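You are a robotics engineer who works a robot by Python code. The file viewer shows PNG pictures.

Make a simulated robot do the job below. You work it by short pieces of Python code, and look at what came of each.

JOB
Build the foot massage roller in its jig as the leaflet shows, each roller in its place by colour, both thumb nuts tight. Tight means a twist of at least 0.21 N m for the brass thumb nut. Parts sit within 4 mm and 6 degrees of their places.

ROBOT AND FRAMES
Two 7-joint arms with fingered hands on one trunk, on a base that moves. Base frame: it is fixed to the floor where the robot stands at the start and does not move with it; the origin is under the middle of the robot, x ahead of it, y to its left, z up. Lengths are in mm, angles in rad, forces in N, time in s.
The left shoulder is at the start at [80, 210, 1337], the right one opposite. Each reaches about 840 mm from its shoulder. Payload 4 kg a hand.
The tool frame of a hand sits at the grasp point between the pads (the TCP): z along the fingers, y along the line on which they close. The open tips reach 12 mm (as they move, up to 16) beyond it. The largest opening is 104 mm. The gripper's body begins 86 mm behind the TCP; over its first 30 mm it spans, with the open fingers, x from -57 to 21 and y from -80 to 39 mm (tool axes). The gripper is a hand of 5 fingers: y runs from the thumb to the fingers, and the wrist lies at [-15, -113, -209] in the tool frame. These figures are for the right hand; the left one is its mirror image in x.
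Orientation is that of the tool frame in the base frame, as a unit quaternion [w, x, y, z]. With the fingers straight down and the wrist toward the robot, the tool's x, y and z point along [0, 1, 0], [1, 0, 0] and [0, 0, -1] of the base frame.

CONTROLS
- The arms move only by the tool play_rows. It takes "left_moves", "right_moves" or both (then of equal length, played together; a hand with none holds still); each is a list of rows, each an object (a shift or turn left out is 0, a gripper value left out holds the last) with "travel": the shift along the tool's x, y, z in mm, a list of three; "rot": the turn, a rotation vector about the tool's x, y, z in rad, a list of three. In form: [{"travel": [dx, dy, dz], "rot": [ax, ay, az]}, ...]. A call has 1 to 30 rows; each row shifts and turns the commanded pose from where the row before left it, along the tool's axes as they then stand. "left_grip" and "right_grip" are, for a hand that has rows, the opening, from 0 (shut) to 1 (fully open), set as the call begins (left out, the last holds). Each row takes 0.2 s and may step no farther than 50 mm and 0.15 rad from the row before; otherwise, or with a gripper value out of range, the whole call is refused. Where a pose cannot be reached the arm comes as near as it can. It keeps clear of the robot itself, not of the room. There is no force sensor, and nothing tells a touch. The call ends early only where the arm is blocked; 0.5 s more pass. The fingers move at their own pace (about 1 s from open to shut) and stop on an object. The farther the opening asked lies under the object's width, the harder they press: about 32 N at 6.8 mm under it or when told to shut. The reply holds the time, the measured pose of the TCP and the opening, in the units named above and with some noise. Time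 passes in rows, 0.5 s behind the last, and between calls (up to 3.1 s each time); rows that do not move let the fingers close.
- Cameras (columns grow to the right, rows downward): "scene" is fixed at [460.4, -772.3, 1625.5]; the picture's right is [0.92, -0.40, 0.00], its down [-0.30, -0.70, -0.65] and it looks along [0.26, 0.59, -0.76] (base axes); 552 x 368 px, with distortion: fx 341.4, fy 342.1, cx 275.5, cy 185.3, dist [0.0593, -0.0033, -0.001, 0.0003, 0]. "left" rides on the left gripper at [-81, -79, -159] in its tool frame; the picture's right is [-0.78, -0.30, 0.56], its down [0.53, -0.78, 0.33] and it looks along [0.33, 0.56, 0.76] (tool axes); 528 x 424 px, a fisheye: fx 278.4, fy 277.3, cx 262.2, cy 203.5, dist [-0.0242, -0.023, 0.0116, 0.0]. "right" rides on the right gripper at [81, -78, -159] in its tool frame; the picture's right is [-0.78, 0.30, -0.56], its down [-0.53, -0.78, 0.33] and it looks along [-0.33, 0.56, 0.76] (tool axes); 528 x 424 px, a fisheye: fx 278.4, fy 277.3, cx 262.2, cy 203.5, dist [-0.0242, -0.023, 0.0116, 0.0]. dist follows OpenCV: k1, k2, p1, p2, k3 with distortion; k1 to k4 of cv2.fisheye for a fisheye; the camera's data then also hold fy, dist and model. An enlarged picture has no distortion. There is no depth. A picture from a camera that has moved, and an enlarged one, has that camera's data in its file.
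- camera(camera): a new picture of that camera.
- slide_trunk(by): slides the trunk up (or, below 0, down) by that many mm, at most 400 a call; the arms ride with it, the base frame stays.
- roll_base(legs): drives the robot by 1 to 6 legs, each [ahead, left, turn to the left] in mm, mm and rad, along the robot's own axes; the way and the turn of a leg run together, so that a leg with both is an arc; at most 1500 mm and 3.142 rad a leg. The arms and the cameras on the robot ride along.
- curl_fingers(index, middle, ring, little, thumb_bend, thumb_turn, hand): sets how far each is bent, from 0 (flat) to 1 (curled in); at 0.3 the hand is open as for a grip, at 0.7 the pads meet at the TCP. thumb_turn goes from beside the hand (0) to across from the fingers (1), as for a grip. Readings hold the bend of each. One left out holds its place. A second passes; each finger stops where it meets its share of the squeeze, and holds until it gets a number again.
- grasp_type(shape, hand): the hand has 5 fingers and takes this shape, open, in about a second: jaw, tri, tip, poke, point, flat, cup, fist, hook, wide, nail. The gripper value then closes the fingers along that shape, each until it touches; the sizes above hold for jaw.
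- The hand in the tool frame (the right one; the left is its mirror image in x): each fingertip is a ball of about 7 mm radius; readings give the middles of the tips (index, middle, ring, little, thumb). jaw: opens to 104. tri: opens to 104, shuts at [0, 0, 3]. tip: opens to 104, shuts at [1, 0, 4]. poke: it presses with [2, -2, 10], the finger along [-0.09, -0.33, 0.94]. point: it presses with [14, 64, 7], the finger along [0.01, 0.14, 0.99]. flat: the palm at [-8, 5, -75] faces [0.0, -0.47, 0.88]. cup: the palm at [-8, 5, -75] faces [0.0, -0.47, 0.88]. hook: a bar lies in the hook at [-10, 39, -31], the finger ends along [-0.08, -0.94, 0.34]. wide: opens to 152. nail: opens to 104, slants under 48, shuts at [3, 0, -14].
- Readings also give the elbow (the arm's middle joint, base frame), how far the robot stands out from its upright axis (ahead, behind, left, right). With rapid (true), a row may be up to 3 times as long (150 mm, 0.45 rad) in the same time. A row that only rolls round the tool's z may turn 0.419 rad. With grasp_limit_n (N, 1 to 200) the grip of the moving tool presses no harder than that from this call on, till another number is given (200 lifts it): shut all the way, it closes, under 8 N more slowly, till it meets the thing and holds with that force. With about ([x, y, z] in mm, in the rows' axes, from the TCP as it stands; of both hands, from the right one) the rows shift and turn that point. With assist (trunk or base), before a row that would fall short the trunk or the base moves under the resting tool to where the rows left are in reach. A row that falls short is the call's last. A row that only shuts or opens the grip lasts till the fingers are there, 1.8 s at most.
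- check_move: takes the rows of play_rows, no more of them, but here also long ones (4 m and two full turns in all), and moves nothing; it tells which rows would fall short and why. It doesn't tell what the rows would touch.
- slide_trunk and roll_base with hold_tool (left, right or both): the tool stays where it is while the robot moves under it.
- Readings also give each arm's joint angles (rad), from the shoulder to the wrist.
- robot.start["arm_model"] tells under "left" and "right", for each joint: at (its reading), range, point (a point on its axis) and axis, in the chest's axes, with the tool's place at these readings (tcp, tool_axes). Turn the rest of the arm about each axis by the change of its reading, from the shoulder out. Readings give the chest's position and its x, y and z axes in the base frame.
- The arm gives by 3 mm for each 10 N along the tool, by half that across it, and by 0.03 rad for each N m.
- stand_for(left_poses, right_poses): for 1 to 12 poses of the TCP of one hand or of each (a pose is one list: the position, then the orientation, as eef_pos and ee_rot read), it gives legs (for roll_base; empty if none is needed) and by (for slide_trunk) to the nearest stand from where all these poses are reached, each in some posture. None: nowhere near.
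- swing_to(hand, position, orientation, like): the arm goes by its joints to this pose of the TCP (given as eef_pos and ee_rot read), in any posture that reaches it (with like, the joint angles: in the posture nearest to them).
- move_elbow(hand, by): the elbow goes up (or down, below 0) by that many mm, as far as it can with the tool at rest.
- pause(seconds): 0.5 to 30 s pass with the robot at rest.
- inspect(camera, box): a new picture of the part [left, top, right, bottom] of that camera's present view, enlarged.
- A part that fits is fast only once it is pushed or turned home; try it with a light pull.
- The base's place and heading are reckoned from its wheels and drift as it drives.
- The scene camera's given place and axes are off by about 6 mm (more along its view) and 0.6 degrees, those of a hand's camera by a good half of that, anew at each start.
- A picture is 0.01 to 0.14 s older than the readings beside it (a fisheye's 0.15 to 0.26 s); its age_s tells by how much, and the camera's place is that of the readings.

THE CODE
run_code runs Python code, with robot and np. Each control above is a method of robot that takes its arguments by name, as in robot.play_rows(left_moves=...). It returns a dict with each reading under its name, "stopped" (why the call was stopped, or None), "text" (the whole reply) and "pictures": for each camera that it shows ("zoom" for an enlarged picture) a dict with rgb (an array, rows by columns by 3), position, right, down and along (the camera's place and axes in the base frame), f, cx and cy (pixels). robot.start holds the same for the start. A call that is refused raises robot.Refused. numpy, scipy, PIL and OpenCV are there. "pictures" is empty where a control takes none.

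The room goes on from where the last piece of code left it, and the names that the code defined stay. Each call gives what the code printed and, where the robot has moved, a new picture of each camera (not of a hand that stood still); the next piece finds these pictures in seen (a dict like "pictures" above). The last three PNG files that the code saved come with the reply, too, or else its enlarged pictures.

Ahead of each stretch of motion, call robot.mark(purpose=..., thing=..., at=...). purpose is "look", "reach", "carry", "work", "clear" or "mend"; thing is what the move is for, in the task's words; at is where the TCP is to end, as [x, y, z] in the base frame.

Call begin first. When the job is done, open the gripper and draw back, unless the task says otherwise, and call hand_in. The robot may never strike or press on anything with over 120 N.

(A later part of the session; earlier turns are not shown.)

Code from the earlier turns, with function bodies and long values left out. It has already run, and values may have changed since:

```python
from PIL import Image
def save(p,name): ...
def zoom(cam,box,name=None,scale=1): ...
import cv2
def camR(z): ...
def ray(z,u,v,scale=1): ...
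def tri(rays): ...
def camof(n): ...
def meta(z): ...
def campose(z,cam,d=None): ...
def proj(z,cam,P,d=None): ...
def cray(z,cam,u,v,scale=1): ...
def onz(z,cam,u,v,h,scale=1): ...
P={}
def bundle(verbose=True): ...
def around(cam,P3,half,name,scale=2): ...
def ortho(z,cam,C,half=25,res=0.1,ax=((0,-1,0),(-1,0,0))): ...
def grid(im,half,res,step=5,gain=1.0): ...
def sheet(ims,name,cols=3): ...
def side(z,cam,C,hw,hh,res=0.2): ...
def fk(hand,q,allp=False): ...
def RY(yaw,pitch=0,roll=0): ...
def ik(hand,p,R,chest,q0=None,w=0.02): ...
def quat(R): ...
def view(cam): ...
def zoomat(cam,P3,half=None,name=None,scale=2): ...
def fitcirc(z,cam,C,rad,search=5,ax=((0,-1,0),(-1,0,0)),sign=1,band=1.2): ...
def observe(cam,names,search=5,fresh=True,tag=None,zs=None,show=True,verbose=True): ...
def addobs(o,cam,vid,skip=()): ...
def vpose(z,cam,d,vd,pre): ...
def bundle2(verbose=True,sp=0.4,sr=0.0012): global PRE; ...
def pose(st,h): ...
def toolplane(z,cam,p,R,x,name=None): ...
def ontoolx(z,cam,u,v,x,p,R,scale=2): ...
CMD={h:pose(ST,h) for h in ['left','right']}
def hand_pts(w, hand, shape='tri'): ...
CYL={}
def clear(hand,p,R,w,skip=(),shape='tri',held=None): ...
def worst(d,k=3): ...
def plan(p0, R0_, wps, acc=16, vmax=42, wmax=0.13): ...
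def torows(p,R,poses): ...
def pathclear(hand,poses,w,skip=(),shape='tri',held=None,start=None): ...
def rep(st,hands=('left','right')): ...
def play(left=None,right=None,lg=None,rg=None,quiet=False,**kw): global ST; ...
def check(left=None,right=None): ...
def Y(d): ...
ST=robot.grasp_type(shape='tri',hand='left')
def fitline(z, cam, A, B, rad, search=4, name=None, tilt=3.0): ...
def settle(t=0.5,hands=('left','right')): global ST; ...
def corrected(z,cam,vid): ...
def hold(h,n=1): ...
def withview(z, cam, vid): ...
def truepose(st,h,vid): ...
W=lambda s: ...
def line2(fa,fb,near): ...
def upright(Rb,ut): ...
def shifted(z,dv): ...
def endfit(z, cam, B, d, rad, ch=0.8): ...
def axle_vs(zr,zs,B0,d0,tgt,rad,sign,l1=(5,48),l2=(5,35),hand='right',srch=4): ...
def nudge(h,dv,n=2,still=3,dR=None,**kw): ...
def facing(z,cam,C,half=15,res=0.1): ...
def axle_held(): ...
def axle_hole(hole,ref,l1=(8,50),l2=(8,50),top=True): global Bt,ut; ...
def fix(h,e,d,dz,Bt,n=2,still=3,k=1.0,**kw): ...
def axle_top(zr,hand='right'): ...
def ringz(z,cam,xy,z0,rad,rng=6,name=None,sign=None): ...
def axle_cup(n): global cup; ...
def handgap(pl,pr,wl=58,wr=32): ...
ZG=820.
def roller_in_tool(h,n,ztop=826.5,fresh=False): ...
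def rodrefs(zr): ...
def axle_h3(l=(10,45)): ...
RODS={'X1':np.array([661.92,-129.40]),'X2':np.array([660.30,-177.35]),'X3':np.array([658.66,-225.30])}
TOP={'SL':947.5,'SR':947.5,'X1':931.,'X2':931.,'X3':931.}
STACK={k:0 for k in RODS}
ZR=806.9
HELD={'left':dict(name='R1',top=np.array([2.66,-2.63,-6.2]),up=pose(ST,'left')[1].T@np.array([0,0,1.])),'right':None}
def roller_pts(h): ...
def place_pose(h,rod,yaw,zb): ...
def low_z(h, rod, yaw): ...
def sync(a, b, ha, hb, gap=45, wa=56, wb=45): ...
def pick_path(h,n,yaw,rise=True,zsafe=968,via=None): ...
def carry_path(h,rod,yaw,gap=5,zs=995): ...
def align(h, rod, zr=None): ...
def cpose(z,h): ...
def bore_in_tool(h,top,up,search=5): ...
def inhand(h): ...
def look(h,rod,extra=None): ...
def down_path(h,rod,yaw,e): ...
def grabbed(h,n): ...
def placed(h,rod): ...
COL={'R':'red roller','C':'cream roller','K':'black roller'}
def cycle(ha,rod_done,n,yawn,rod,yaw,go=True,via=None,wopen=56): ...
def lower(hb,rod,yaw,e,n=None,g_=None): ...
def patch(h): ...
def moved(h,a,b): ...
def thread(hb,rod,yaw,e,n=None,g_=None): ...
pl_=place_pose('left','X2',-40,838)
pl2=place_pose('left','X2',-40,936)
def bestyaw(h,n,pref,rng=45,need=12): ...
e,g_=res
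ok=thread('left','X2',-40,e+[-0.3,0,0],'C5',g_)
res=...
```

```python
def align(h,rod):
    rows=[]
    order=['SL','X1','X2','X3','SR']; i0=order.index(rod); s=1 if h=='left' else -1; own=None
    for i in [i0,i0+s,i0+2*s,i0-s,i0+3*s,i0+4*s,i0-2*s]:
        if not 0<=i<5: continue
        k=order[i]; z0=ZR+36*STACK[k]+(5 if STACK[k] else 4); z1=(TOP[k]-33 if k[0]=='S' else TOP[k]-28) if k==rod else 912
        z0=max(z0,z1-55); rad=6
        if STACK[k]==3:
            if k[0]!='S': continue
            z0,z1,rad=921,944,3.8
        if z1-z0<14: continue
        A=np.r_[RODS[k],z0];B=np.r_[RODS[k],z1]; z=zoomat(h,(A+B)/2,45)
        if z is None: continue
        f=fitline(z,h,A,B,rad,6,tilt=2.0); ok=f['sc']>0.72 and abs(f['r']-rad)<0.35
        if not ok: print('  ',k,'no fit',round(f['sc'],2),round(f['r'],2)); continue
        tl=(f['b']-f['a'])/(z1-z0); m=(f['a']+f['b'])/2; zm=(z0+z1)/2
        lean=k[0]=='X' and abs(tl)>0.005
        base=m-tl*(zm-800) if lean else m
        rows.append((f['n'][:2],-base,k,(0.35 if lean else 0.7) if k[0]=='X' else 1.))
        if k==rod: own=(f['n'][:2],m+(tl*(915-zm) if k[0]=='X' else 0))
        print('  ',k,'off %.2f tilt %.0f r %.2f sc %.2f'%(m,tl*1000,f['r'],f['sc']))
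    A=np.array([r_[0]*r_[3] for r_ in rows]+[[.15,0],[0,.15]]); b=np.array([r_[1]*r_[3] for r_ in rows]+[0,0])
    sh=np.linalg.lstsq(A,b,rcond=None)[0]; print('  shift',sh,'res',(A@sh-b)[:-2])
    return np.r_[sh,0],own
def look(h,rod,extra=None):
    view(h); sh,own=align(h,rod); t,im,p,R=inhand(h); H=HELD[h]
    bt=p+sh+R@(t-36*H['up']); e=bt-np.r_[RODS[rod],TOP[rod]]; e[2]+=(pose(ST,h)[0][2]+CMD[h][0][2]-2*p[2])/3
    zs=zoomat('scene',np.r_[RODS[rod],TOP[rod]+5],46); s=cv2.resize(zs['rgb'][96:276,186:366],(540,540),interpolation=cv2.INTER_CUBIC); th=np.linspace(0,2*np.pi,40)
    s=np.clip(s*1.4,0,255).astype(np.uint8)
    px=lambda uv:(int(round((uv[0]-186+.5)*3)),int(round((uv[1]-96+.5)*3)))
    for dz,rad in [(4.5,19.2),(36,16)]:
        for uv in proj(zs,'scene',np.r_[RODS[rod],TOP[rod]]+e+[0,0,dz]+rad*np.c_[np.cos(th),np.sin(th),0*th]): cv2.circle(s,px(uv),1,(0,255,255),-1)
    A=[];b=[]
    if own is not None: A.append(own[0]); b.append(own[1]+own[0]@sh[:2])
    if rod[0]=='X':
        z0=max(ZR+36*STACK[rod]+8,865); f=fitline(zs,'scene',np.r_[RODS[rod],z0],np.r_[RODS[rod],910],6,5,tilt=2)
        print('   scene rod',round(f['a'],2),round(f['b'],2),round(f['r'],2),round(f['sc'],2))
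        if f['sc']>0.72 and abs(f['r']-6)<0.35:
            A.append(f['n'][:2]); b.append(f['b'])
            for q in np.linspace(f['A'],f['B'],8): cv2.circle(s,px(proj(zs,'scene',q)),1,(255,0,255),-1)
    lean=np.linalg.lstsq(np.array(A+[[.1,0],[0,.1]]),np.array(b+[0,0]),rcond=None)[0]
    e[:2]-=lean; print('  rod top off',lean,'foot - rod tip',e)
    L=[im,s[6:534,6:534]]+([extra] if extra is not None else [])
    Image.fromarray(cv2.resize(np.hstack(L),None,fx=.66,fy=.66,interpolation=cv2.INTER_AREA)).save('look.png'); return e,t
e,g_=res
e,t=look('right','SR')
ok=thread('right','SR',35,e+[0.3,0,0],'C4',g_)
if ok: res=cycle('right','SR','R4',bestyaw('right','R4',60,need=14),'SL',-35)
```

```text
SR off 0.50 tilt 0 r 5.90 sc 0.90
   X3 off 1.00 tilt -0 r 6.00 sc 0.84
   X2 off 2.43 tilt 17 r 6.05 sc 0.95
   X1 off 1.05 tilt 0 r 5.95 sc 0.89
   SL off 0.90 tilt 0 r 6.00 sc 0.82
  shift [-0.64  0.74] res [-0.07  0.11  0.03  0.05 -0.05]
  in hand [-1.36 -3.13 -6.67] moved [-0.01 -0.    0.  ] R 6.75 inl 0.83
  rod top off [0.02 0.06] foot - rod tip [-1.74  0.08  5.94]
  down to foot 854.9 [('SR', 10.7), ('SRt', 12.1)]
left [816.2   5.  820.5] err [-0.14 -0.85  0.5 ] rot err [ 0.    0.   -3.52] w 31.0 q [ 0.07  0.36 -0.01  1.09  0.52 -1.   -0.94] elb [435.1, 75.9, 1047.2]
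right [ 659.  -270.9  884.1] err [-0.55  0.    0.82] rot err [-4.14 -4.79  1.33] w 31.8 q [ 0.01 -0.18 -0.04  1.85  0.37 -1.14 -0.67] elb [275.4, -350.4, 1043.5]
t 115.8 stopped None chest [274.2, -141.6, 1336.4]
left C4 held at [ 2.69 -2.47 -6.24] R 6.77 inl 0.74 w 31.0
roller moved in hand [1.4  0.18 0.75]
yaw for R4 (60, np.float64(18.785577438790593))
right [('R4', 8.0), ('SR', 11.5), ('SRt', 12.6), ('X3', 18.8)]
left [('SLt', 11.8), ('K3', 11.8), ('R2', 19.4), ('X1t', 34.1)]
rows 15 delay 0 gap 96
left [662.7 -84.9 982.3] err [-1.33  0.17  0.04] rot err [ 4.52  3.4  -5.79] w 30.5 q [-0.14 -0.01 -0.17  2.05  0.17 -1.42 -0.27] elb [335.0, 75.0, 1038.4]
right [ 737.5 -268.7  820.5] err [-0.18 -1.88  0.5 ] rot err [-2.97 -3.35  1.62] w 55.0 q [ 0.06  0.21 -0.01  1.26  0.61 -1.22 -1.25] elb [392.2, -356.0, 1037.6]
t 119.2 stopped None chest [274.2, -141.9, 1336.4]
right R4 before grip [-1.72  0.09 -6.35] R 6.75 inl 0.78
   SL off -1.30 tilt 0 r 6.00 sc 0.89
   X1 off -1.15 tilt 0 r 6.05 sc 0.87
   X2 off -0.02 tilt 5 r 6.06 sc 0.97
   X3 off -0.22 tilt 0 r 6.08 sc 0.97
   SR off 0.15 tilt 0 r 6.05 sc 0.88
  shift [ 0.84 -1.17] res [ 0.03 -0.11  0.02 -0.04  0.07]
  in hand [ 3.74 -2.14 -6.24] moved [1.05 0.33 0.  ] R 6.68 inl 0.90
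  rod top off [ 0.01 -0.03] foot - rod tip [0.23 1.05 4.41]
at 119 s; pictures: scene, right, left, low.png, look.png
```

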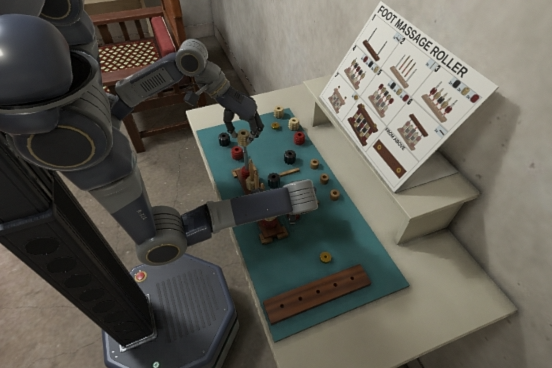

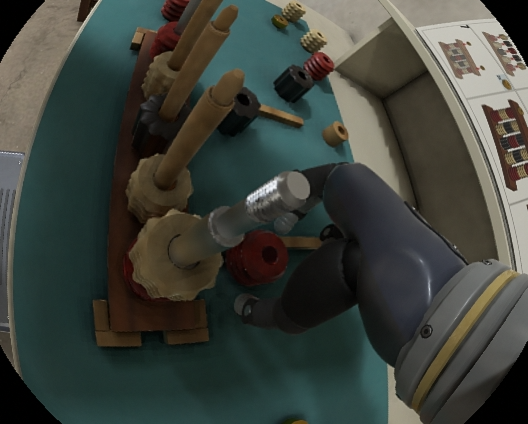

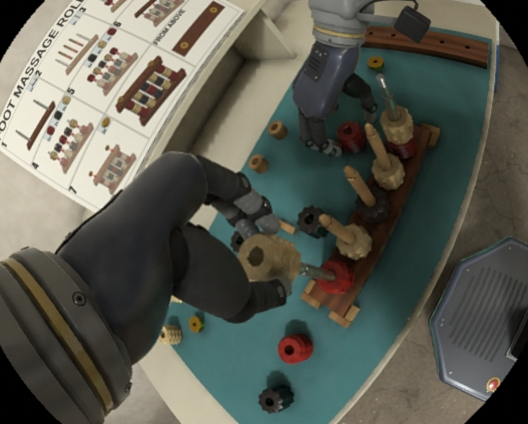

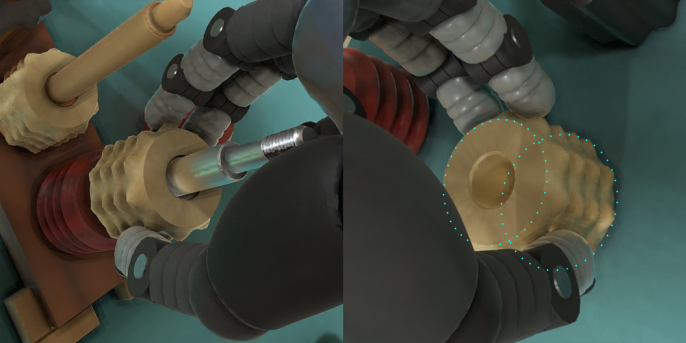

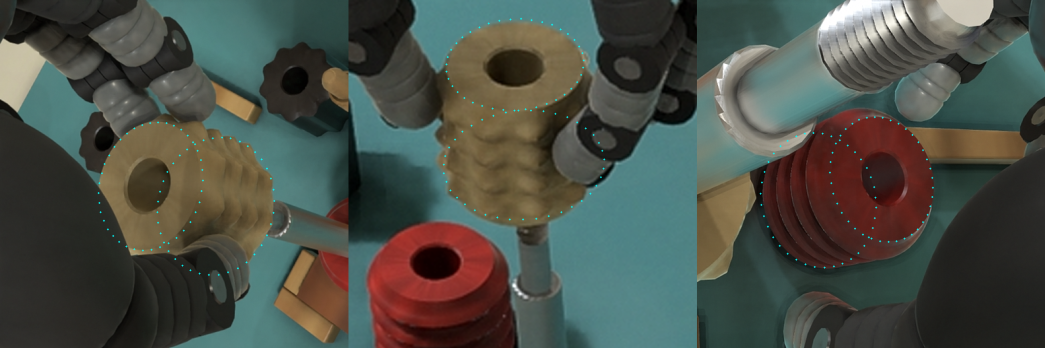

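```python
e,g_=res
ok=thread('left','SL',-35,e+[-0.1,-0.6,0],'R4',g_)
if ok: res=cycle('left','SL','K1',bestyaw('left','K1',-20),'X2',38)
```

```text
down to foot 853.9 [('SL', 8.1), ('SLt', 9.8)]
left [659.9 -86.4 883. ] err [-4.   -0.88 -1.25] rot err [ 4.52  3.4  -5.79] w 30.2 q [-0.14 -0.14 -0.16  1.81  0.19 -1.07 -0.36] elb [294.6, 79.2, 1041.7]
right [ 737.2 -269.1  820.4] err [-0.48 -2.28  0.4 ] rot err [-2.97 -3.35  1.62] w 32.6 q [ 0.07  0.21 -0.01  1.27  0.61 -1.22 -1.25] elb [392.2, -356.0, 1037.6]
t 121.1 stopped None chest [274.2, -141.8, 1336.4]
right R4 held at [-1.78 -2.22 -6.39] R 6.77 inl 0.78 w 32.6
roller moved in hand [-4.91  0.18  0.68]
at 121 s; pictures: scene, right, left, look.png, low.png
```

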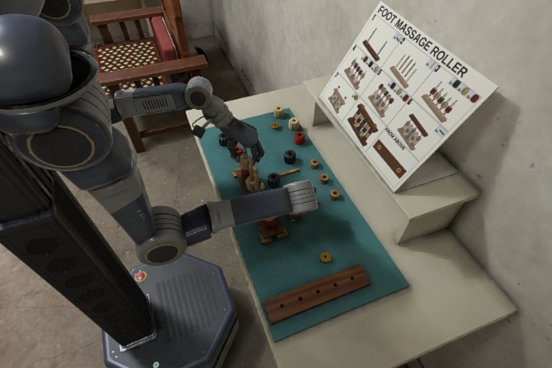

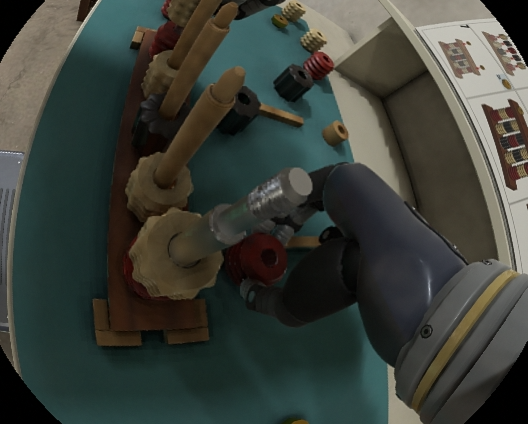

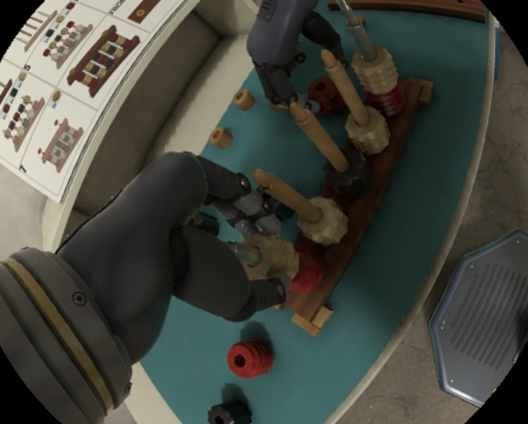

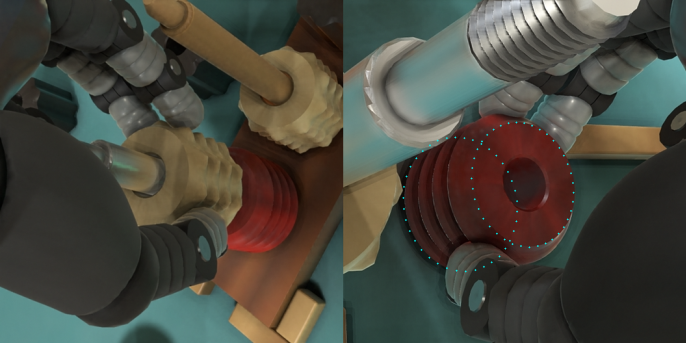

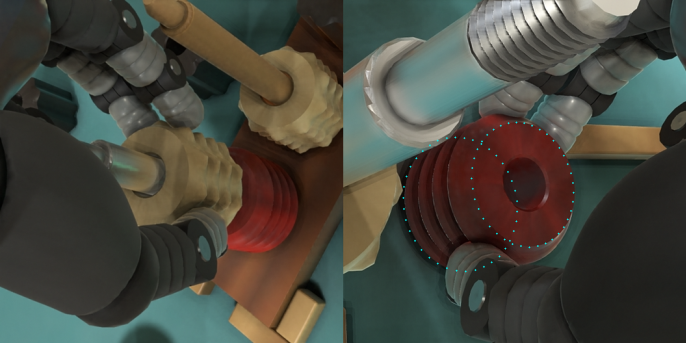

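```python
res=cycle('left','SL','K1',bestyaw('left','K1',-20),'X2',38)
```

```text
yaw for K1 (-20, np.float64(34.63213344825398))
left [('K1', 5.3), ('SL', 8.8), ('SLt', 10.3), ('X1', 18.7)]
right [('X2t', 11.7), ('X2', 20.8), ('rail', 24.6), ('X3t', 25.6)]
rows 16 delay 0 gap 54
left [649.4 109.6 820.5] err [-0.53  1.93  0.5 ] rot err [ 0.    0.   -3.56] w 56.1 q [ 0.15 -0.22  0.24  1.66  0.55 -0.99 -0.92] elb [270.1, 51.8, 1047.7]
right [ 662.4 -177.9  965.7] err [ 1.43 -3.29  0.1 ] rot err [ 0.82 -0.71 -0.95] w 31.9 q [-0.2   0.01 -0.2   1.98  0.16 -1.36 -0.26] elb [332.8, -358.5, 1038.4]
t 124.8 stopped None chest [272.7, -141.2, 1336.3]
left K1 before grip [-1.98 -0.28 -6.51] R 6.78 inl 0.81
   X2 off 1.20 tilt -0 r 6.00 sc 0.98
   X1 off 1.10 tilt -0 r 6.00 sc 0.85
   SL off 1.00 tilt -0 r 6.00 sc 0.88
   X3 off 0.65 tilt 0 r 5.95 sc 0.89
   SR off 0.40 tilt -0 r 5.90 sc 0.87
  shift [-0.35  1.03] res [ 0.18  0.02 -0.05 -0.03 -0.06]
  in hand [-1.84 -2.68 -6.39] moved [-0.06 -0.46  0.  ] R 6.72 inl 0.96
   scene rod 0.2 0.2 6.0 0.77
  rod top off [ 0.11 -0.28] foot - rod tip [-0.97 -1.67  5.32]
at 125 s; pictures: scene, right, left, look.png
```

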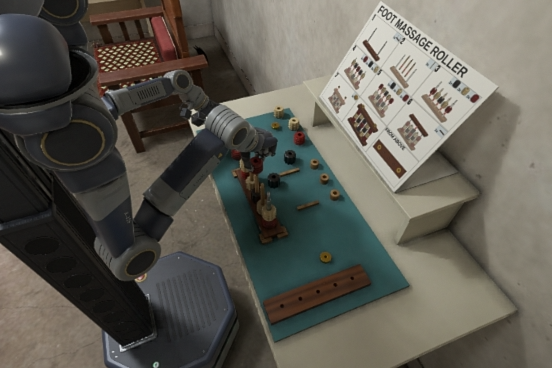

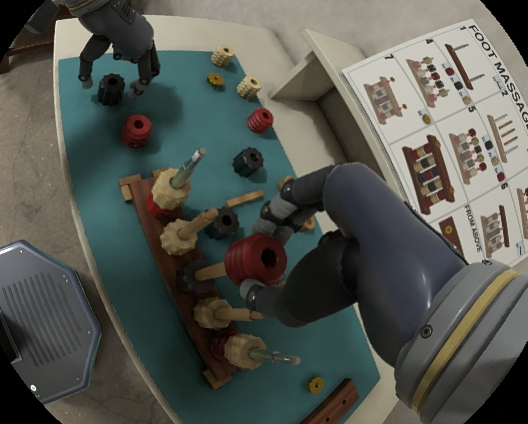

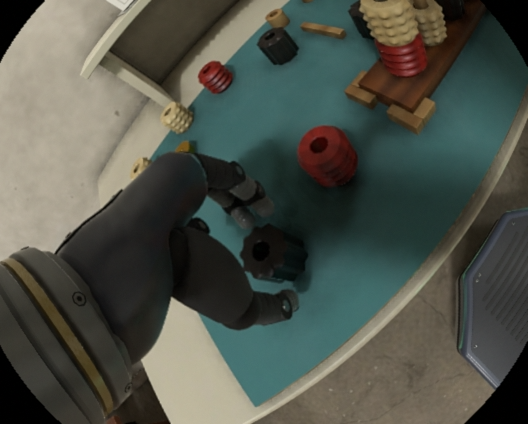

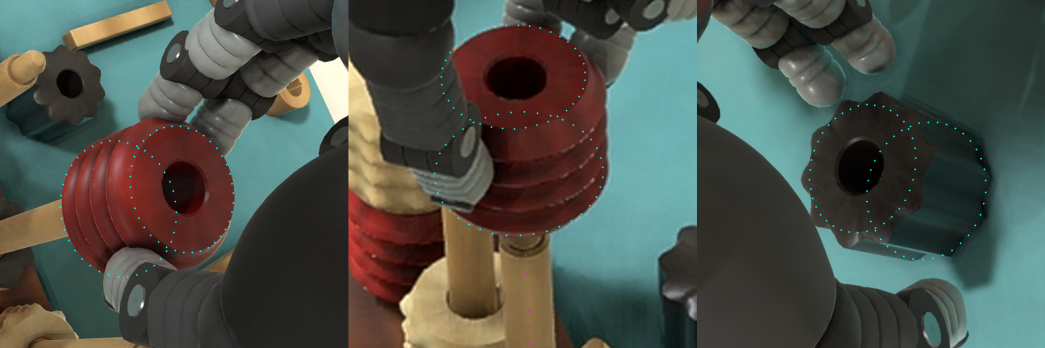

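```python
e,g_=res
ok=thread('right','X2',38,e+[0.3,0,0],'K1',g_)
def pre_look(ha,n):
    z=zoom(ha,[205,190,325,310],None); p,R=cpose(z,ha)
    g_,im,rr,inl,_,_=bore_in_tool(ha,np.array([0,0,(p[2]+pose(ST,ha)[0][2]+CMD[ha][0][2])/3-826.5]),np.array([0,0,-1.]),7); print(ha,n,'before grip',g_,'R %.2f inl %.2f'%(rr,inl))
    Image.fromarray(cv2.resize(im,None,fx=.6,fy=.6,interpolation=cv2.INTER_AREA)).save('look.png'); return g_
def solo_pick(ha,rod_done,n,yawn,via=None):
    hb='left' if ha=='right' else 'right'
    if rod_done and HELD[ha]: placed(ha,rod_done)
    pa=hold(ha,3 if rod_done else 0)+pick_path(ha,n,yawn,via=via)
    ca=pathclear(ha,pa,56,skip=['mat']+([rod_done+'r'] if rod_done else [])); g=min(handgap(*((x,CMD[hb]) if ha=='left' else (CMD[hb],x)),56,56) for x in pa); print(ha,ca,'gap %.0f'%g,len(pa))
    if ca[0][1]<2.5 or g<40: print('NOT RUN'); return None
    robot.mark(purpose='reach',thing=COL[n[0]],at=[float(x) for x in pa[-1][0]])
    play(**{ha:pa+[pa[-1]]*2,ha[0]+'g':56}); return pre_look(ha,n)
def close_on(ha,n,g_):
    pc,Rc=CMD[ha]; want=np.array([0.8 if ha=='left' else -0.5,-1.5]); dv=np.r_[g_[:2]-want,0]
    t=pc+Rc@dv if np.linalg.norm(dv)>2.5 else pc
    play(**{ha:[(t,Rc)]*5,ha[0]+'g':0},grasp_limit_n=8); return grabbed(ha,n)
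def solo_carry(hb,rod,yaw):
    ha='left' if hb=='right' else 'right'
    pb=carry_path(hb,rod,yaw); cb=pathclear(hb,pb,34,held=roller_pts(hb),skip=['mat']); g=min(handgap(*((x,CMD[ha]) if hb=='left' else (CMD[ha],x)),56,56) for x in pb); print(hb,cb,'gap %.0f'%g,len(pb))
    if cb[0][1]<2.5 or g<40: print('NOT RUN'); return None
    robot.mark(purpose='carry',thing=COL[HELD[hb]['name'][0]],at=[float(x) for x in pb[-1][0]])
    play(**{hb:pb+[pb[-1]]*3}); e,t=look(hb,rod); HELD[hb]['top']=t; return e
if ok:
    k4=P['K4']
    g4=solo_pick('right','X2','K4',78,via=[([k4[0]-2,k4[1]-4,972],Y(78),42,25)])
```

```text
down to foot 843.9 [('X2', 9.5), ('X2t', 11.5)]
left [647.8 106.  819. ] err [-2.32  1.36 -1.  ] rot err [-0.66  4.42  0.87] w 31.0 q [ 0.15 -0.23  0.23  1.66  0.55 -0.99 -0.9 ] elb [267.3, 51.2, 1048.9]
right [ 663.7 -173.1  871.8] err [ 2.07 -0.16 -1.37] rot err [ 0.82 -0.71 -0.95] w 31.8 q [-0.2  -0.09 -0.19  1.73  0.17 -1.02 -0.33] elb [303.4, -365.7, 1039.7]
t 127.4 stopped None chest [272.6, -141.1, 1336.4]
left K1 held at [ 3.17 -2.74 -7.06] R 6.77 inl 0.68 w 31.0
roller moved in hand [1.75 3.68 0.66]
at 127 s; pictures: scene, right, left, look.png, low.png
```

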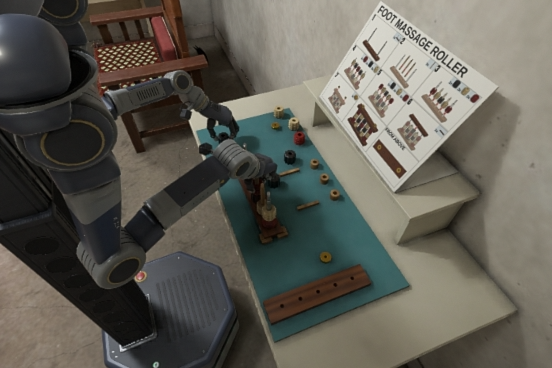

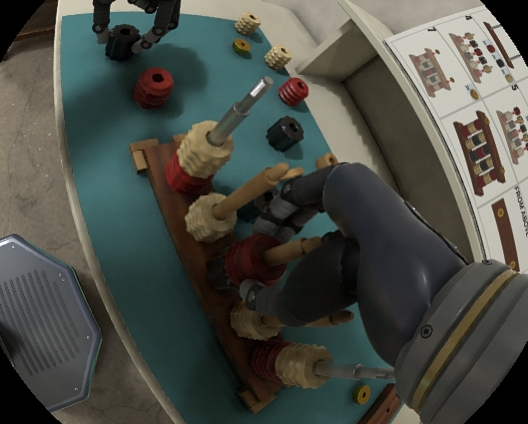

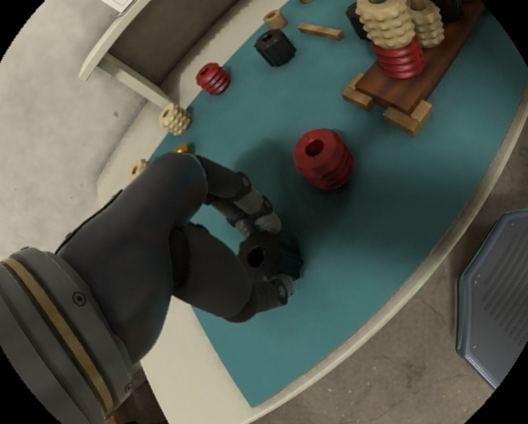

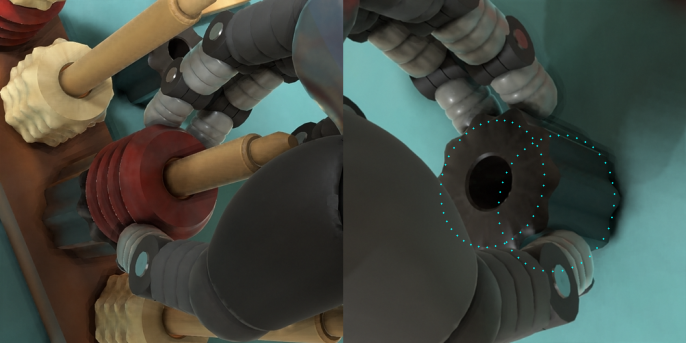

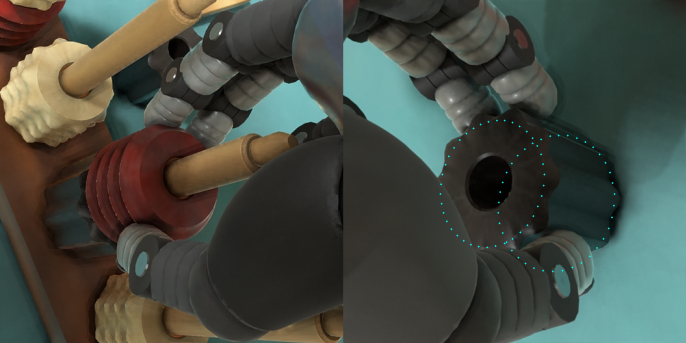

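```python
def thread(hb,rod,yaw,e,n=None,g_=None):
    a=patch(hb); lower(hb,rod,yaw,e,n,g_); mv=moved(hb,a,patch(hb)); print('roller moved in hand',np.round(mv,2))
    import os; os.replace('look.png','low.png')
    dz=pose(ST,hb)[0][2]-CMD[hb][0][2]
    return np.hypot(*mv[:2])<6 and mv[2]>0.45 and dz<4 and ST['stopped'] is None and (n is None or 24<ST[('left' if hb=='right' else 'right')+'_grip_width']<40)
k4=P['K4']
g4=solo_pick('right','X2','K4',78,via=[([k4[0]-2,k4[1]-4,972],Y(78),42,25)])
```

```text
right [('K4', 8.1), ('X2', 8.7), ('X2t', 10.7), ('X3t', 13.3)] gap 149 18
right [ 732.  -133.5  818.1] err [-1.04 -2.31 -1.9 ] rot err [-7.96  0.84 -3.04] w 55.3 q [-0.16  0.37 -0.19  1.08  0.67 -1.15 -1.21] elb [436.5, -343.9, 1050.8]
t 132.6 stopped None chest [271.9, -140.3, 1336.0]
right K4 before grip [-4.36  0.97 -7.43] R 6.82 inl 0.82
at 133 s; pictures: scene, right, look.png
```

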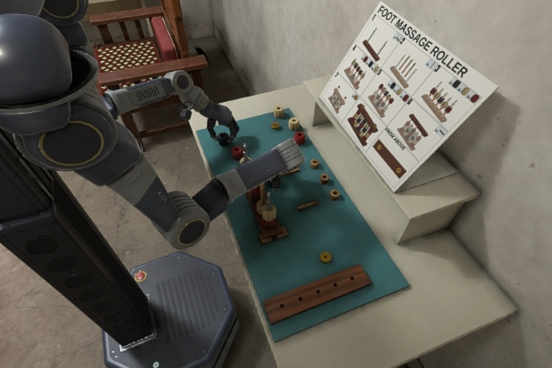

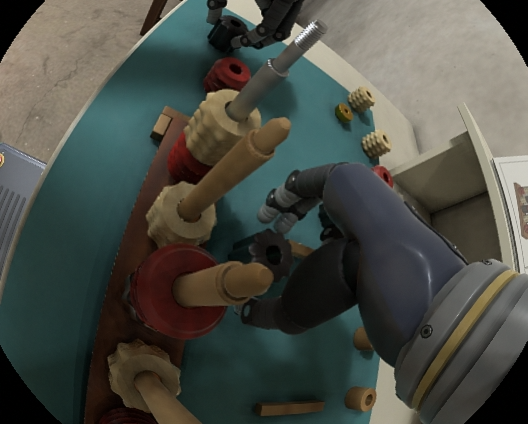

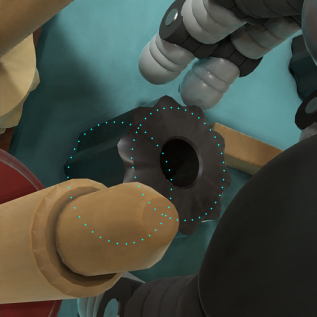

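```python
im=close_on('right','K4',g4)
if 24<ST['right_grip_width']<40: e=solo_carry('right','X3',40)
```

```text
right [ 735.4 -130.6  819.4] err [-1.93 -1.02 -0.6 ] rot err [-7.96  0.84 -3.04] w 34.2 q [-0.16  0.38 -0.19  1.06  0.67 -1.14 -1.21] elb [443.1, -342.7, 1051.2]
t 134.1 stopped None chest [271.9, -140.4, 1336.0]
right K4 held at [-0.25 -3.15 -7.19] R 6.80 inl 0.85 w 34.2
right [('X3t', 11.6), ('rail', 19.8), ('X3', 20.7), ('SRt', 24.3)] gap 149 13
right [ 661.4 -225.6  965.5] err [ 0.52 -2.47  0.71] rot err [-5.93 -1.22 -2.75] w 32.0 q [-0.09 -0.03 -0.1   2.01  0.29 -1.42 -0.47] elb [322.9, -357.4, 1036.8]
t 137.5 stopped None chest [271.4, -140.5, 1336.0]
   X3 off -0.36 tilt 2 r 5.89 sc 0.88
   X2 off 0.16 tilt -5 r 5.81 sc 0.94
   X1 off 1.25 tilt -0 r 5.95 sc 0.86
   SR off -1.25 tilt -0 r 5.85 sc 0.83
   SL off 1.50 tilt -0 r 5.90 sc 0.92
  shift [-2.19 -0.08] res [ 0.04  0.06  0.08 -0.09 -0.03]
  in hand [-0.04 -1.95 -7.2 ] moved [ 0.21  1.2  -0.01] R 6.78 inl 0.88
   scene rod 0.49 0.49 6.01 0.93
  rod top off [ 0.44 -0.22] foot - rod tip [-1.04 -0.6   6.01]
at 138 s; pictures: scene, right, look.png
```

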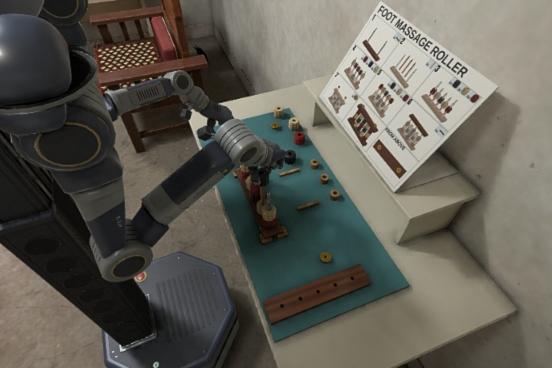

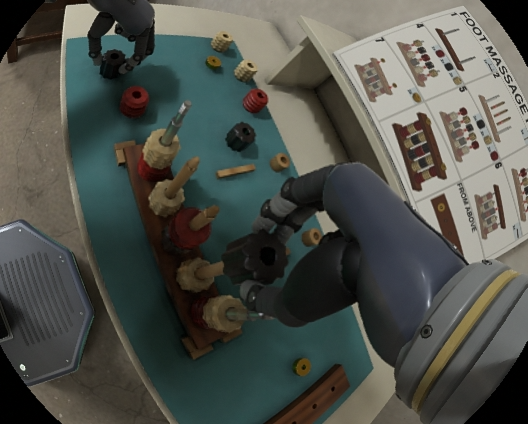

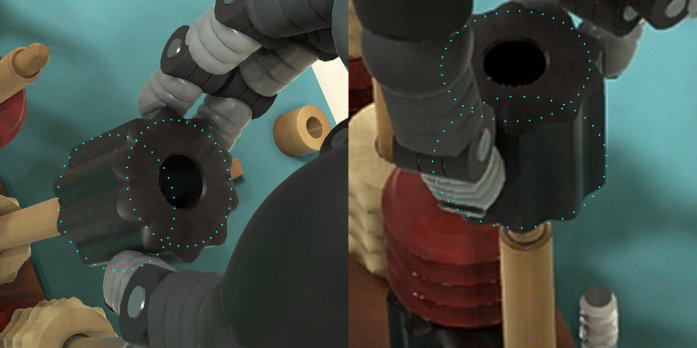

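```python
ok=thread('right','X3',40,e)
pl_=place_pose('left','X1',-40,844); pl2=place_pose('left','X1',-40,936)
for n,yaws in [('K3',(30,50,70,85)),('R2',(20,40,60))]:
    for y in yaws:
        q,er,el,mg=ik('right',np.r_[P[n][:2],ZG],Y(y),np.array([273,-141,1336.]))
        print(n,y,[round(handgap(q_,(np.r_[P[n][:2],ZG],Y(y)),40,56)) for q_ in (pl_,pl2)],worst(clear('right',np.r_[P[n][:2],ZG],Y(y),56,skip=[n,'mat']),1),round(er,1),round(mg,2),el)
```

```text
down to foot 860.9 [('X2r', 3.8), ('SRr', 9.8)]
right [ 663.5 -224.2  888.4] err [ 1.58 -1.68 -0.28] rot err [-7.74 -0.37 -0.93] w 32.0 q [-0.09 -0.12 -0.09  1.82  0.31 -1.15 -0.57] elb [291.9, -359.5, 1043.4]
t 139.2 stopped None chest [272.0, -141.0, 1336.5]
roller moved in hand [-0.18  0.35  0.73]
K3 30 [5, -24] [('R2', 28.0)] 0.0 0.76 [ 485.17 -295.3  1073.48]
K3 50 [5, -13] [('R2', 27.7)] 0.0 0.67 [ 501.93 -298.82 1082.06]
K3 70 [-4, -19] [('R2', 28.2)] 0.0 0.46 [ 533.66 -292.62 1105.41]
K3 85 [7, -7] [('R2', 34.5)] 0.3 0.13 [ 569.09 -275.58 1144.55]
R2 20 [78, 55] [('shelf', 28.8)] 125.4 0.0 [ 565.09 -201.24 1188.7 ]
R2 40 [82, 59] [('C2', 19.4)] 86.7 0.05 [ 570.43 -223.3  1176.37]
R2 60 [86, 83] [('C2', 9.3)] 326.9 0.0 [ 600.06 -220.38 1231.97]
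at 139 s; pictures: scene, right, low.png
```

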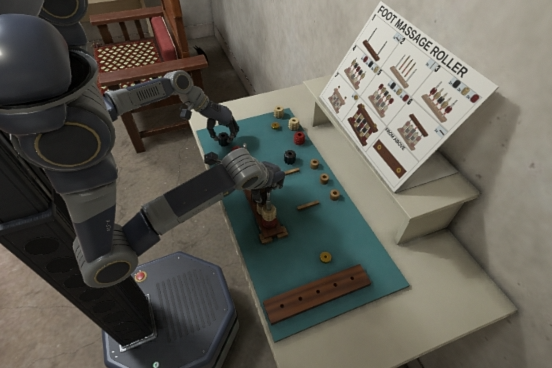

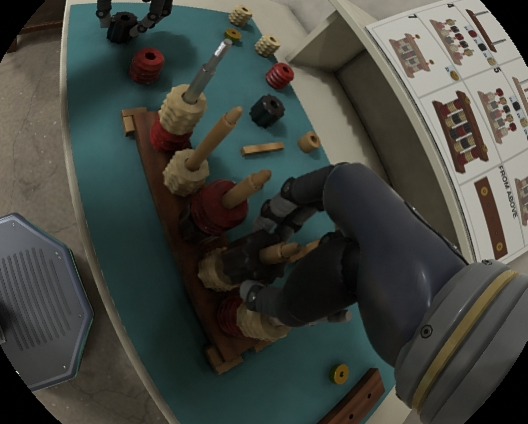

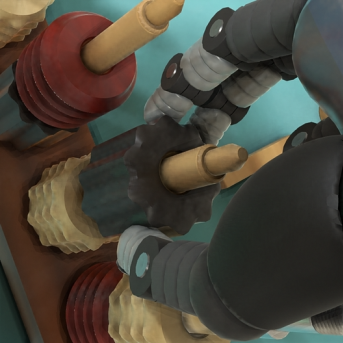

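```python
placed('right','X3')
ru=(P['T1']-P['T5'])[:2]; ru/=np.linalg.norm(ru); ryaw=np.degrees(np.arctan2(ru[1],ru[0])); print(ryaw)
pc,Rc=CMD['right']; tr=np.r_[P['T3'][:2]+[1,0],868]
pa=hold('right',3)+plan(pc,Rc,[(np.r_[pc[:2],976],Rc,42,14),([675,-380,975],Y(70),42,60),(tr,Y(90+ryaw),36)])
pb=carry_path('left','X1',-30)
print(pathclear('right',pa,lambda k:min(76,32+k*12),skip=['X3r']),pathclear('left',pb,34,held=roller_pts('left'),skip=['mat']))
print(pathclear('right',pa,56,skip=['X3r']))
aa,bb,dly,g=sync(pa,pb,'right','left'); print(dly,g)
for y in (-15,-20,-25,-30,-35,-40): print(y,low_z('left','X1',y))
```

```text
-1.9895709112414326
[('X2r', 3.2), ('X3', 6.7), ('X3t', 8.7), ('SRr', 9.4)] [('X1t', 11.7), ('SLt', 13.1), ('X1', 20.8), ('X2t', 25.8)]
[('X2r', 4.0), ('SRr', 9.4), ('X3', 12.9), ('X3t', 13.4)]
0 120.94213996185022
-15 (np.float64(877.9), [('SLt', 3.6), ('X1t', 12.3)])
-20 (np.float64(869.9), [('SLt', 3.5), ('X1t', 11.0)])
-25 (np.float64(843.9), [('SLt', 3.8), ('SL', 5.1)])
-30 (np.float64(843.9), [('SLt', 6.0), ('X2r', 7.4)])
-35 (np.float64(843.9), [('X2r', 4.2), ('X1', 8.4)])
-40 (np.float64(861.9), [('X2r', 4.1), ('X1', 9.9)])
at 139 s; pictures: none, as the robot has not moved
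```

```python
robot.mark(purpose='carry',thing='black roller',at=[float(x) for x in bb[-1][0]])
play(left=bb,right=aa+[aa[-1]]*2,rg=56)
e,t=look('left','X1'); HELD['left']['top']=t
```

```text
left [ 661.7 -134.   965.2] err [-0.98 -0.49  0.27] rot err [-1.98 -1.24  0.03] w 30.3 q [-0.25  0.02 -0.28  1.96 -0.   -1.34  0.02] elb [340.4, 77.5, 1034.3]
right [ 691.7 -505.7  870.5] err [ 1.11 -0.88  2.5 ] rot err [ 2.   -0.03 -3.27] w 55.9 q [ 0.58  0.56  0.12  0.98  0.47 -1.91 -2.13] elb [469.4, -426.1, 1070.5]
t 143.7 stopped None chest [272.9, -142.6, 1336.0]
   X1 off -0.30 tilt -0 r 6.00 sc 0.78
   X2 off -0.92 tilt -8 r 5.97 sc 0.96
   X3 off 0.15 tilt 0 r 6.15 sc 0.98
   SL no fit 0.53 6.08
   SR off 0.05 tilt 0 r 5.95 sc 0.82
  shift [ 0.29 -0.15] res [-0.05  0.01  0.1  -0.05]
  in hand [ 3.71 -2.76 -7.06] moved [ 0.53 -0.02 -0.  ] R 6.73 inl 0.88
   scene rod 0.45 0.45 6.05 0.86
  rod top off [0.54 0.24] foot - rod tip [-0.46  0.21  5.  ]
at 144 s; pictures: scene, right, left, look.png
```

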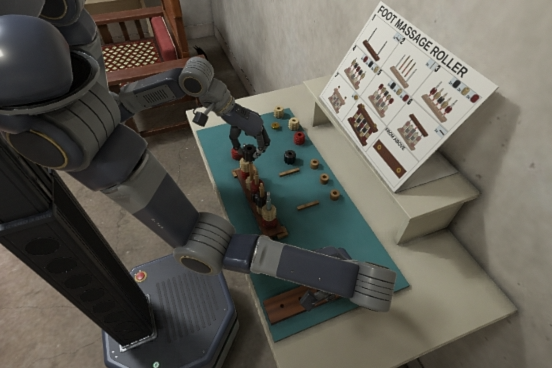

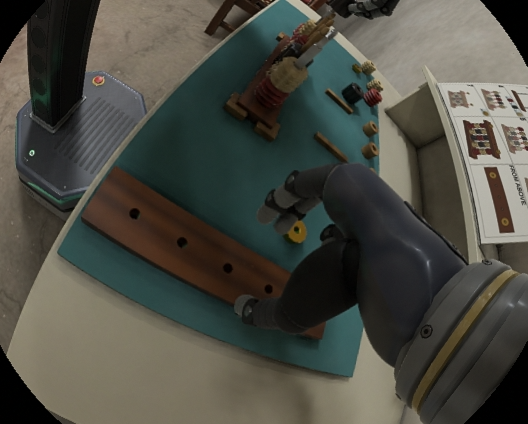

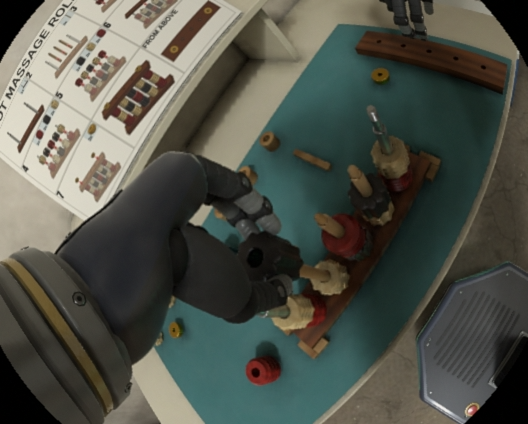

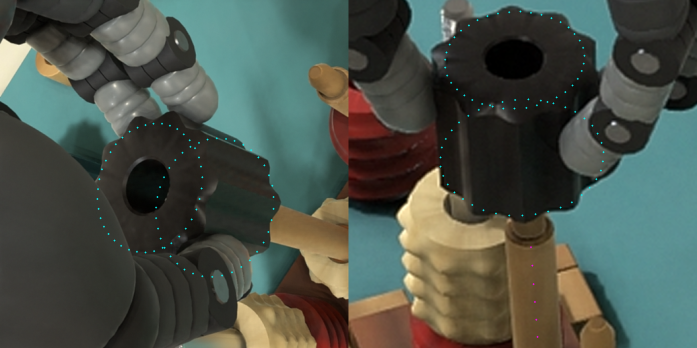

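```python
ok=thread('left','X1',-30,e); print(ok)
# plan for layer 3 (no motion)
import copy
sv=(copy.deepcopy(CYL),dict(STACK),dict(HELD['left']))
STACK['X1']=2; CYL['X1r']=(RODS['X1'].copy(),19.5,ZR,ZR+72)
HELD['left']=dict(name='R2',top=np.array([1.,-1.5,-7.]),up=np.array([0,0,-1.]))
for order in (['SR','X3','X2','X1','SL'],['SL','X1','X2','X3','SR']):
    C0=copy.deepcopy(CYL); S0=dict(STACK)
    for rod in order:
        print(rod,[(y,low_z('left',rod,y)[0]) for y in (-60,-45,-30,-15,0,15)])
        STACK[rod]=3; CYL[rod+'r']=(RODS[rod].copy(),19.5,ZR,ZR+108)
    CYL.clear();CYL.update(C0);STACK.update(S0)
CYL.clear();CYL.update(sv[0]);STACK.update(sv[1]);HELD['left']=sv[2]
```

```text
down to foot 843.9 [('SLt', 6.3), ('X2r', 6.9)]
left [ 659.7 -132.3  873.6] err [-3.45  1.42  0.77] rot err [-1.98 -1.24  0.03] w 30.3 q [-0.24 -0.09 -0.27  1.74 -0.01 -1.   -0.01] elb [310.6, 82.7, 1040.1]
t 145.6 stopped None chest [272.8, -142.6, 1336.0]
roller moved in hand [0.   0.18 0.72]
True
SR [(-60, np.float64(879.9)), (-45, np.float64(879.9)), (-30, np.float64(879.9)), (-15, np.float64(879.9)), (0, np.float64(879.9)), (15, np.float64(879.9))]
X3 [(-60, np.float64(901.9)), (-45, np.float64(897.9)), (-30, np.float64(879.9)), (-15, np.float64(879.9)), (0, np.float64(879.9)), (15, np.float64(879.9))]
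X2 [(-60, np.float64(901.9)), (-45, np.float64(897.9)), (-30, np.float64(879.9)), (-15, np.float64(879.9)), (0, np.float64(879.9)), (15, np.float64(879.9))]
X1 [(-60, np.float64(901.9)), (-45, np.float64(897.9)), (-30, np.float64(879.9)), (-15, np.float64(884.9)), (0, np.float64(894.9)), (15, np.float64(896.9))]
SL [(-60, np.float64(901.9)), (-45, np.float64(897.9)), (-30, np.float64(879.9)), (-15, np.float64(879.9)), (0, np.float64(879.9)), (15, np.float64(879.9))]
SL [(-60, np.float64(879.9)), (-45, np.float64(879.9)), (-30, np.float64(879.9)), (-15, np.float64(879.9)), (0, np.float64(879.9)), (15, np.float64(879.9))]
X1 [(-60, np.float64(897.9)), (-45, np.float64(879.9)), (-30, np.float64(879.9)), (-15, np.float64(884.9)), (0, np.float64(894.9)), (15, np.float64(896.9))]
X2 [(-60, np.float64(897.9)), (-45, np.float64(879.9)), (-30, np.float64(879.9)), (-15, np.float64(879.9)), (0, np.float64(879.9)), (15, np.float64(879.9))]
X3 [(-60, np.float64(897.9)), (-45, np.float64(879.9)), (-30, np.float64(879.9)), (-15, np.float64(879.9)), (0, np.float64(879.9)), (15, np.float64(879.9))]
SR [(-60, np.float64(897.9)), (-45, np.float64(879.9)), (-30, np.float64(879.9)), (-15, np.float64(879.9)), (0, np.float64(879.9)), (15, np.float64(879.9))]
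at 146 s; pictures: scene, left, low.png
```

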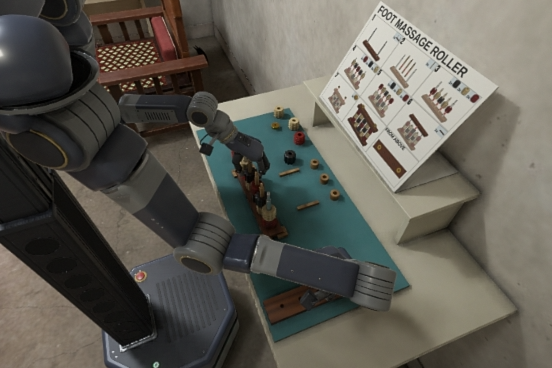

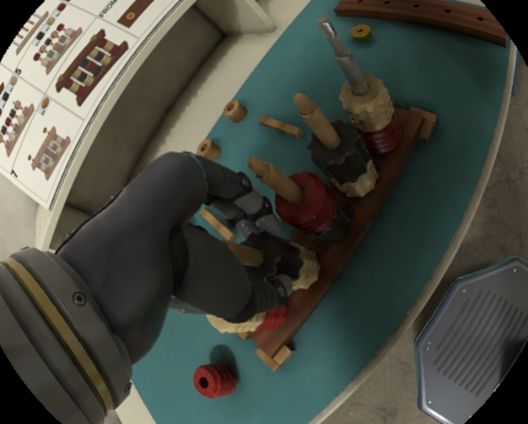

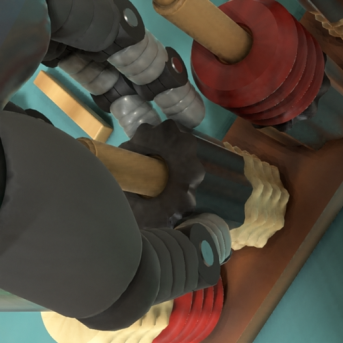

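```python
y=bestyaw('left','R3',-25)
g=solo_pick('left','X1','R3',y)
```

```text
yaw for R3 (-25, np.float64(32.5382424602668))
left [('R3', 5.6), ('SLt', 6.4), ('SL', 7.8), ('X1', 8.4)] gap 272 16
left [666.6  27.1 819.1] err [-2.05  0.72 -0.9 ] rot err [-1.54  6.13 -1.16] w 55.4 q [ 0.02 -0.21  0.07  1.65  0.41 -0.91 -0.68] elb [269.4, 68.0, 1046.9]
t 150.3 stopped None chest [272.7, -142.3, 1336.0]
left R3 before grip [ 0.23  0.04 -7.21] R 7.25 inl 0.67
at 150 s; pictures: scene, left, look.png
```

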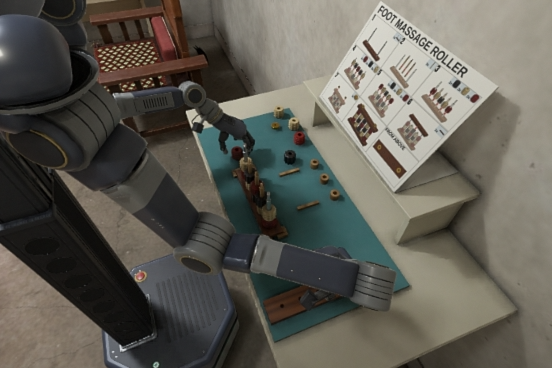

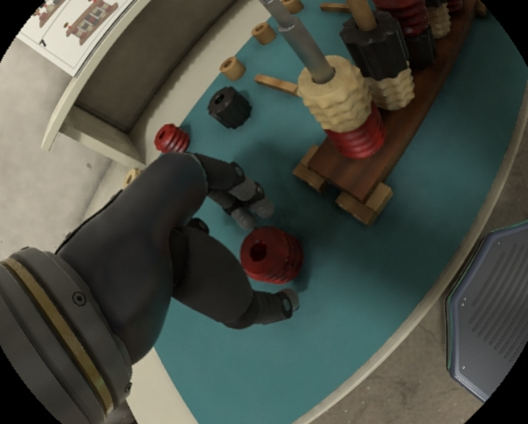

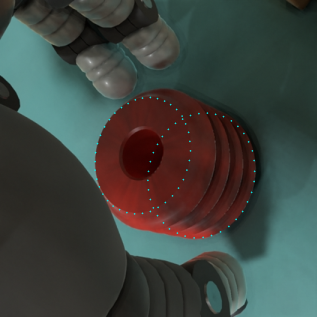

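```python
im=close_on('left','R3',g)
if 26<ST['left_grip_width']<40: e=solo_carry('left','SL',-30)
```

```text
left [666.6  27.2 819.2] err [-2.05  0.82 -0.8 ] rot err [-1.54  6.13 -1.16] w 31.2 q [ 0.02 -0.21  0.07  1.65  0.41 -0.91 -0.68] elb [269.4, 68.0, 1046.9]
t 152.6 stopped None chest [272.7, -142.3, 1336.0]
left R3 held at [ 0.43 -3.95 -7.16] R 7.22 inl 0.71 w 31.2
left [('SLt', 11.7), ('X1t', 33.9), ('rail', 35.7), ('SL', 36.3)] gap 337 9
left [664.  -82.2 981. ] err [-2.71  1.6  -0.32] rot err [ 0.49  2.   -2.71] w 30.6 q [-0.18 -0.01 -0.16  2.06  0.11 -1.41 -0.16] elb [329.6, 77.1, 1039.6]
t 155.2 stopped None chest [272.8, -142.6, 1336.0]
   SL off -0.65 tilt -0 r 5.95 sc 0.76
   X1 off -0.35 tilt 0 r 6.25 sc 0.90
   X2 off 1.21 tilt 9 r 6.01 sc 0.96
   X3 off 0.99 tilt 5 r 6.14 sc 0.96
   SR off 0.45 tilt -0 r 6.05 sc 0.72
  shift [ 0.82 -0.41] res [-0.02 -0.04  0.09  0.05 -0.01]
  in hand [-0.66 -4.17 -7.16] moved [-1.09 -0.22  0.  ] R 6.77 inl 0.75
  rod top off [-0.    0.01] foot - rod tip [-3.03 -0.23  4.79]
at 155 s; pictures: scene, left, look.png
```

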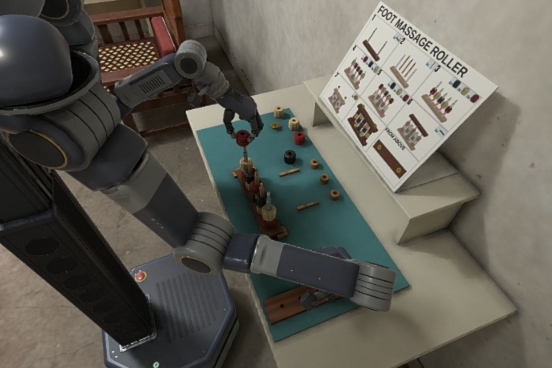

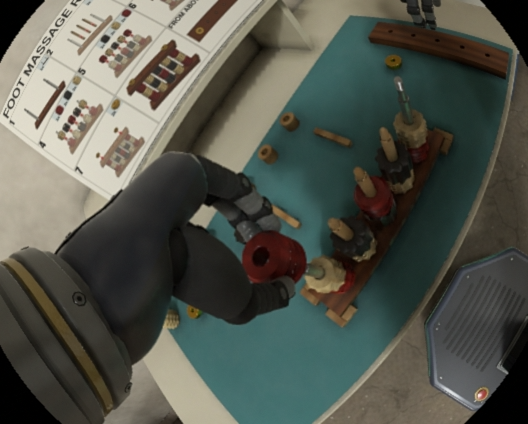

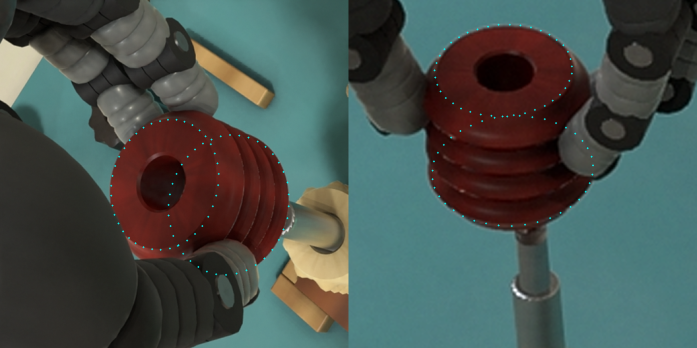

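```python
ok=thread('left','SL',-30,e); print(ok)
print(bestyaw('left','C1',-10),bestyaw('left','C2',-40),bestyaw('left','K3',-30),bestyaw('left','R2',-40))
```

```text
down to foot 879.9 [('SL', 14.4), ('SLt', 14.4)]
left [667.5 -83.7 909.8] err [-2.24 -0.13  0.87] rot err [-1.23  1.    0.03] w 30.0 q [-0.17 -0.1  -0.15  1.87  0.12 -1.15 -0.21] elb [303.6, 78.1, 1040.5]
t 156.7 stopped None chest [272.4, -142.5, 1336.1]
roller moved in hand [0.18 0.53 0.96]
True
yaw for C1 (-10, np.float64(41.0109418266541))
yaw for C2 (-40, np.float64(11.642918161816358))
yaw for K3 (-30, np.float64(22.34575882006659))
yaw for R2 (-40, np.float64(23.97357684554749))
-10 -40 -30 -40
at 157 s; pictures: scene, left, low.png
```

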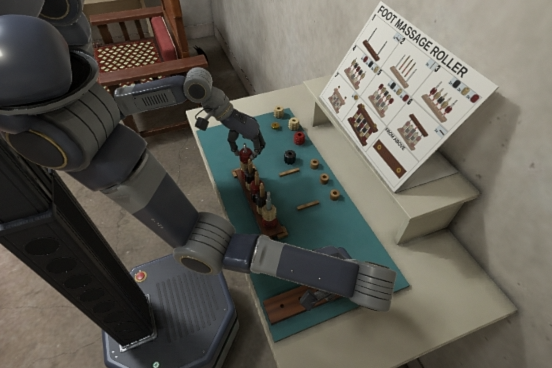

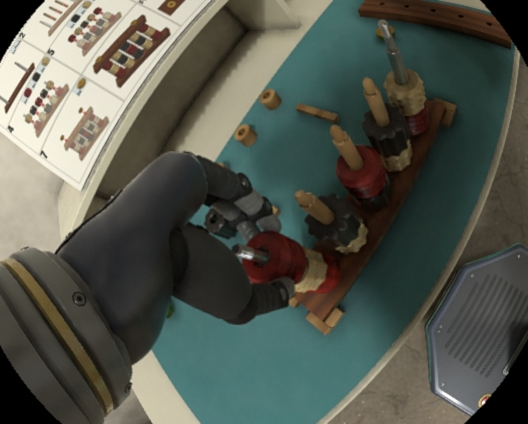

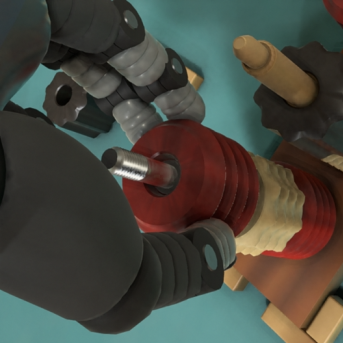

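```python
g=solo_pick('left','SL','C1',-15)
```

```text
left [('C1', 4.7), ('SL', 15.1), ('SLt', 15.4), ('shelf', 24.8)] gap 325 19
left [885.6 173.6 819.8] err [-0.73  2.23 -0.2 ] rot err [ 2.8  -0.37 -2.  ] w 56.7 q [ 0.28  0.6   0.15  0.74  0.41 -0.86 -0.87] elb [500.0, 106.5, 1077.1]
t 162.1 stopped None chest [273.6, -142.6, 1336.3]
left C1 before grip [ 0.01 -0.17 -6.78] R 7.04 inl 0.62
at 162 s; pictures: scene, left, look.png
```

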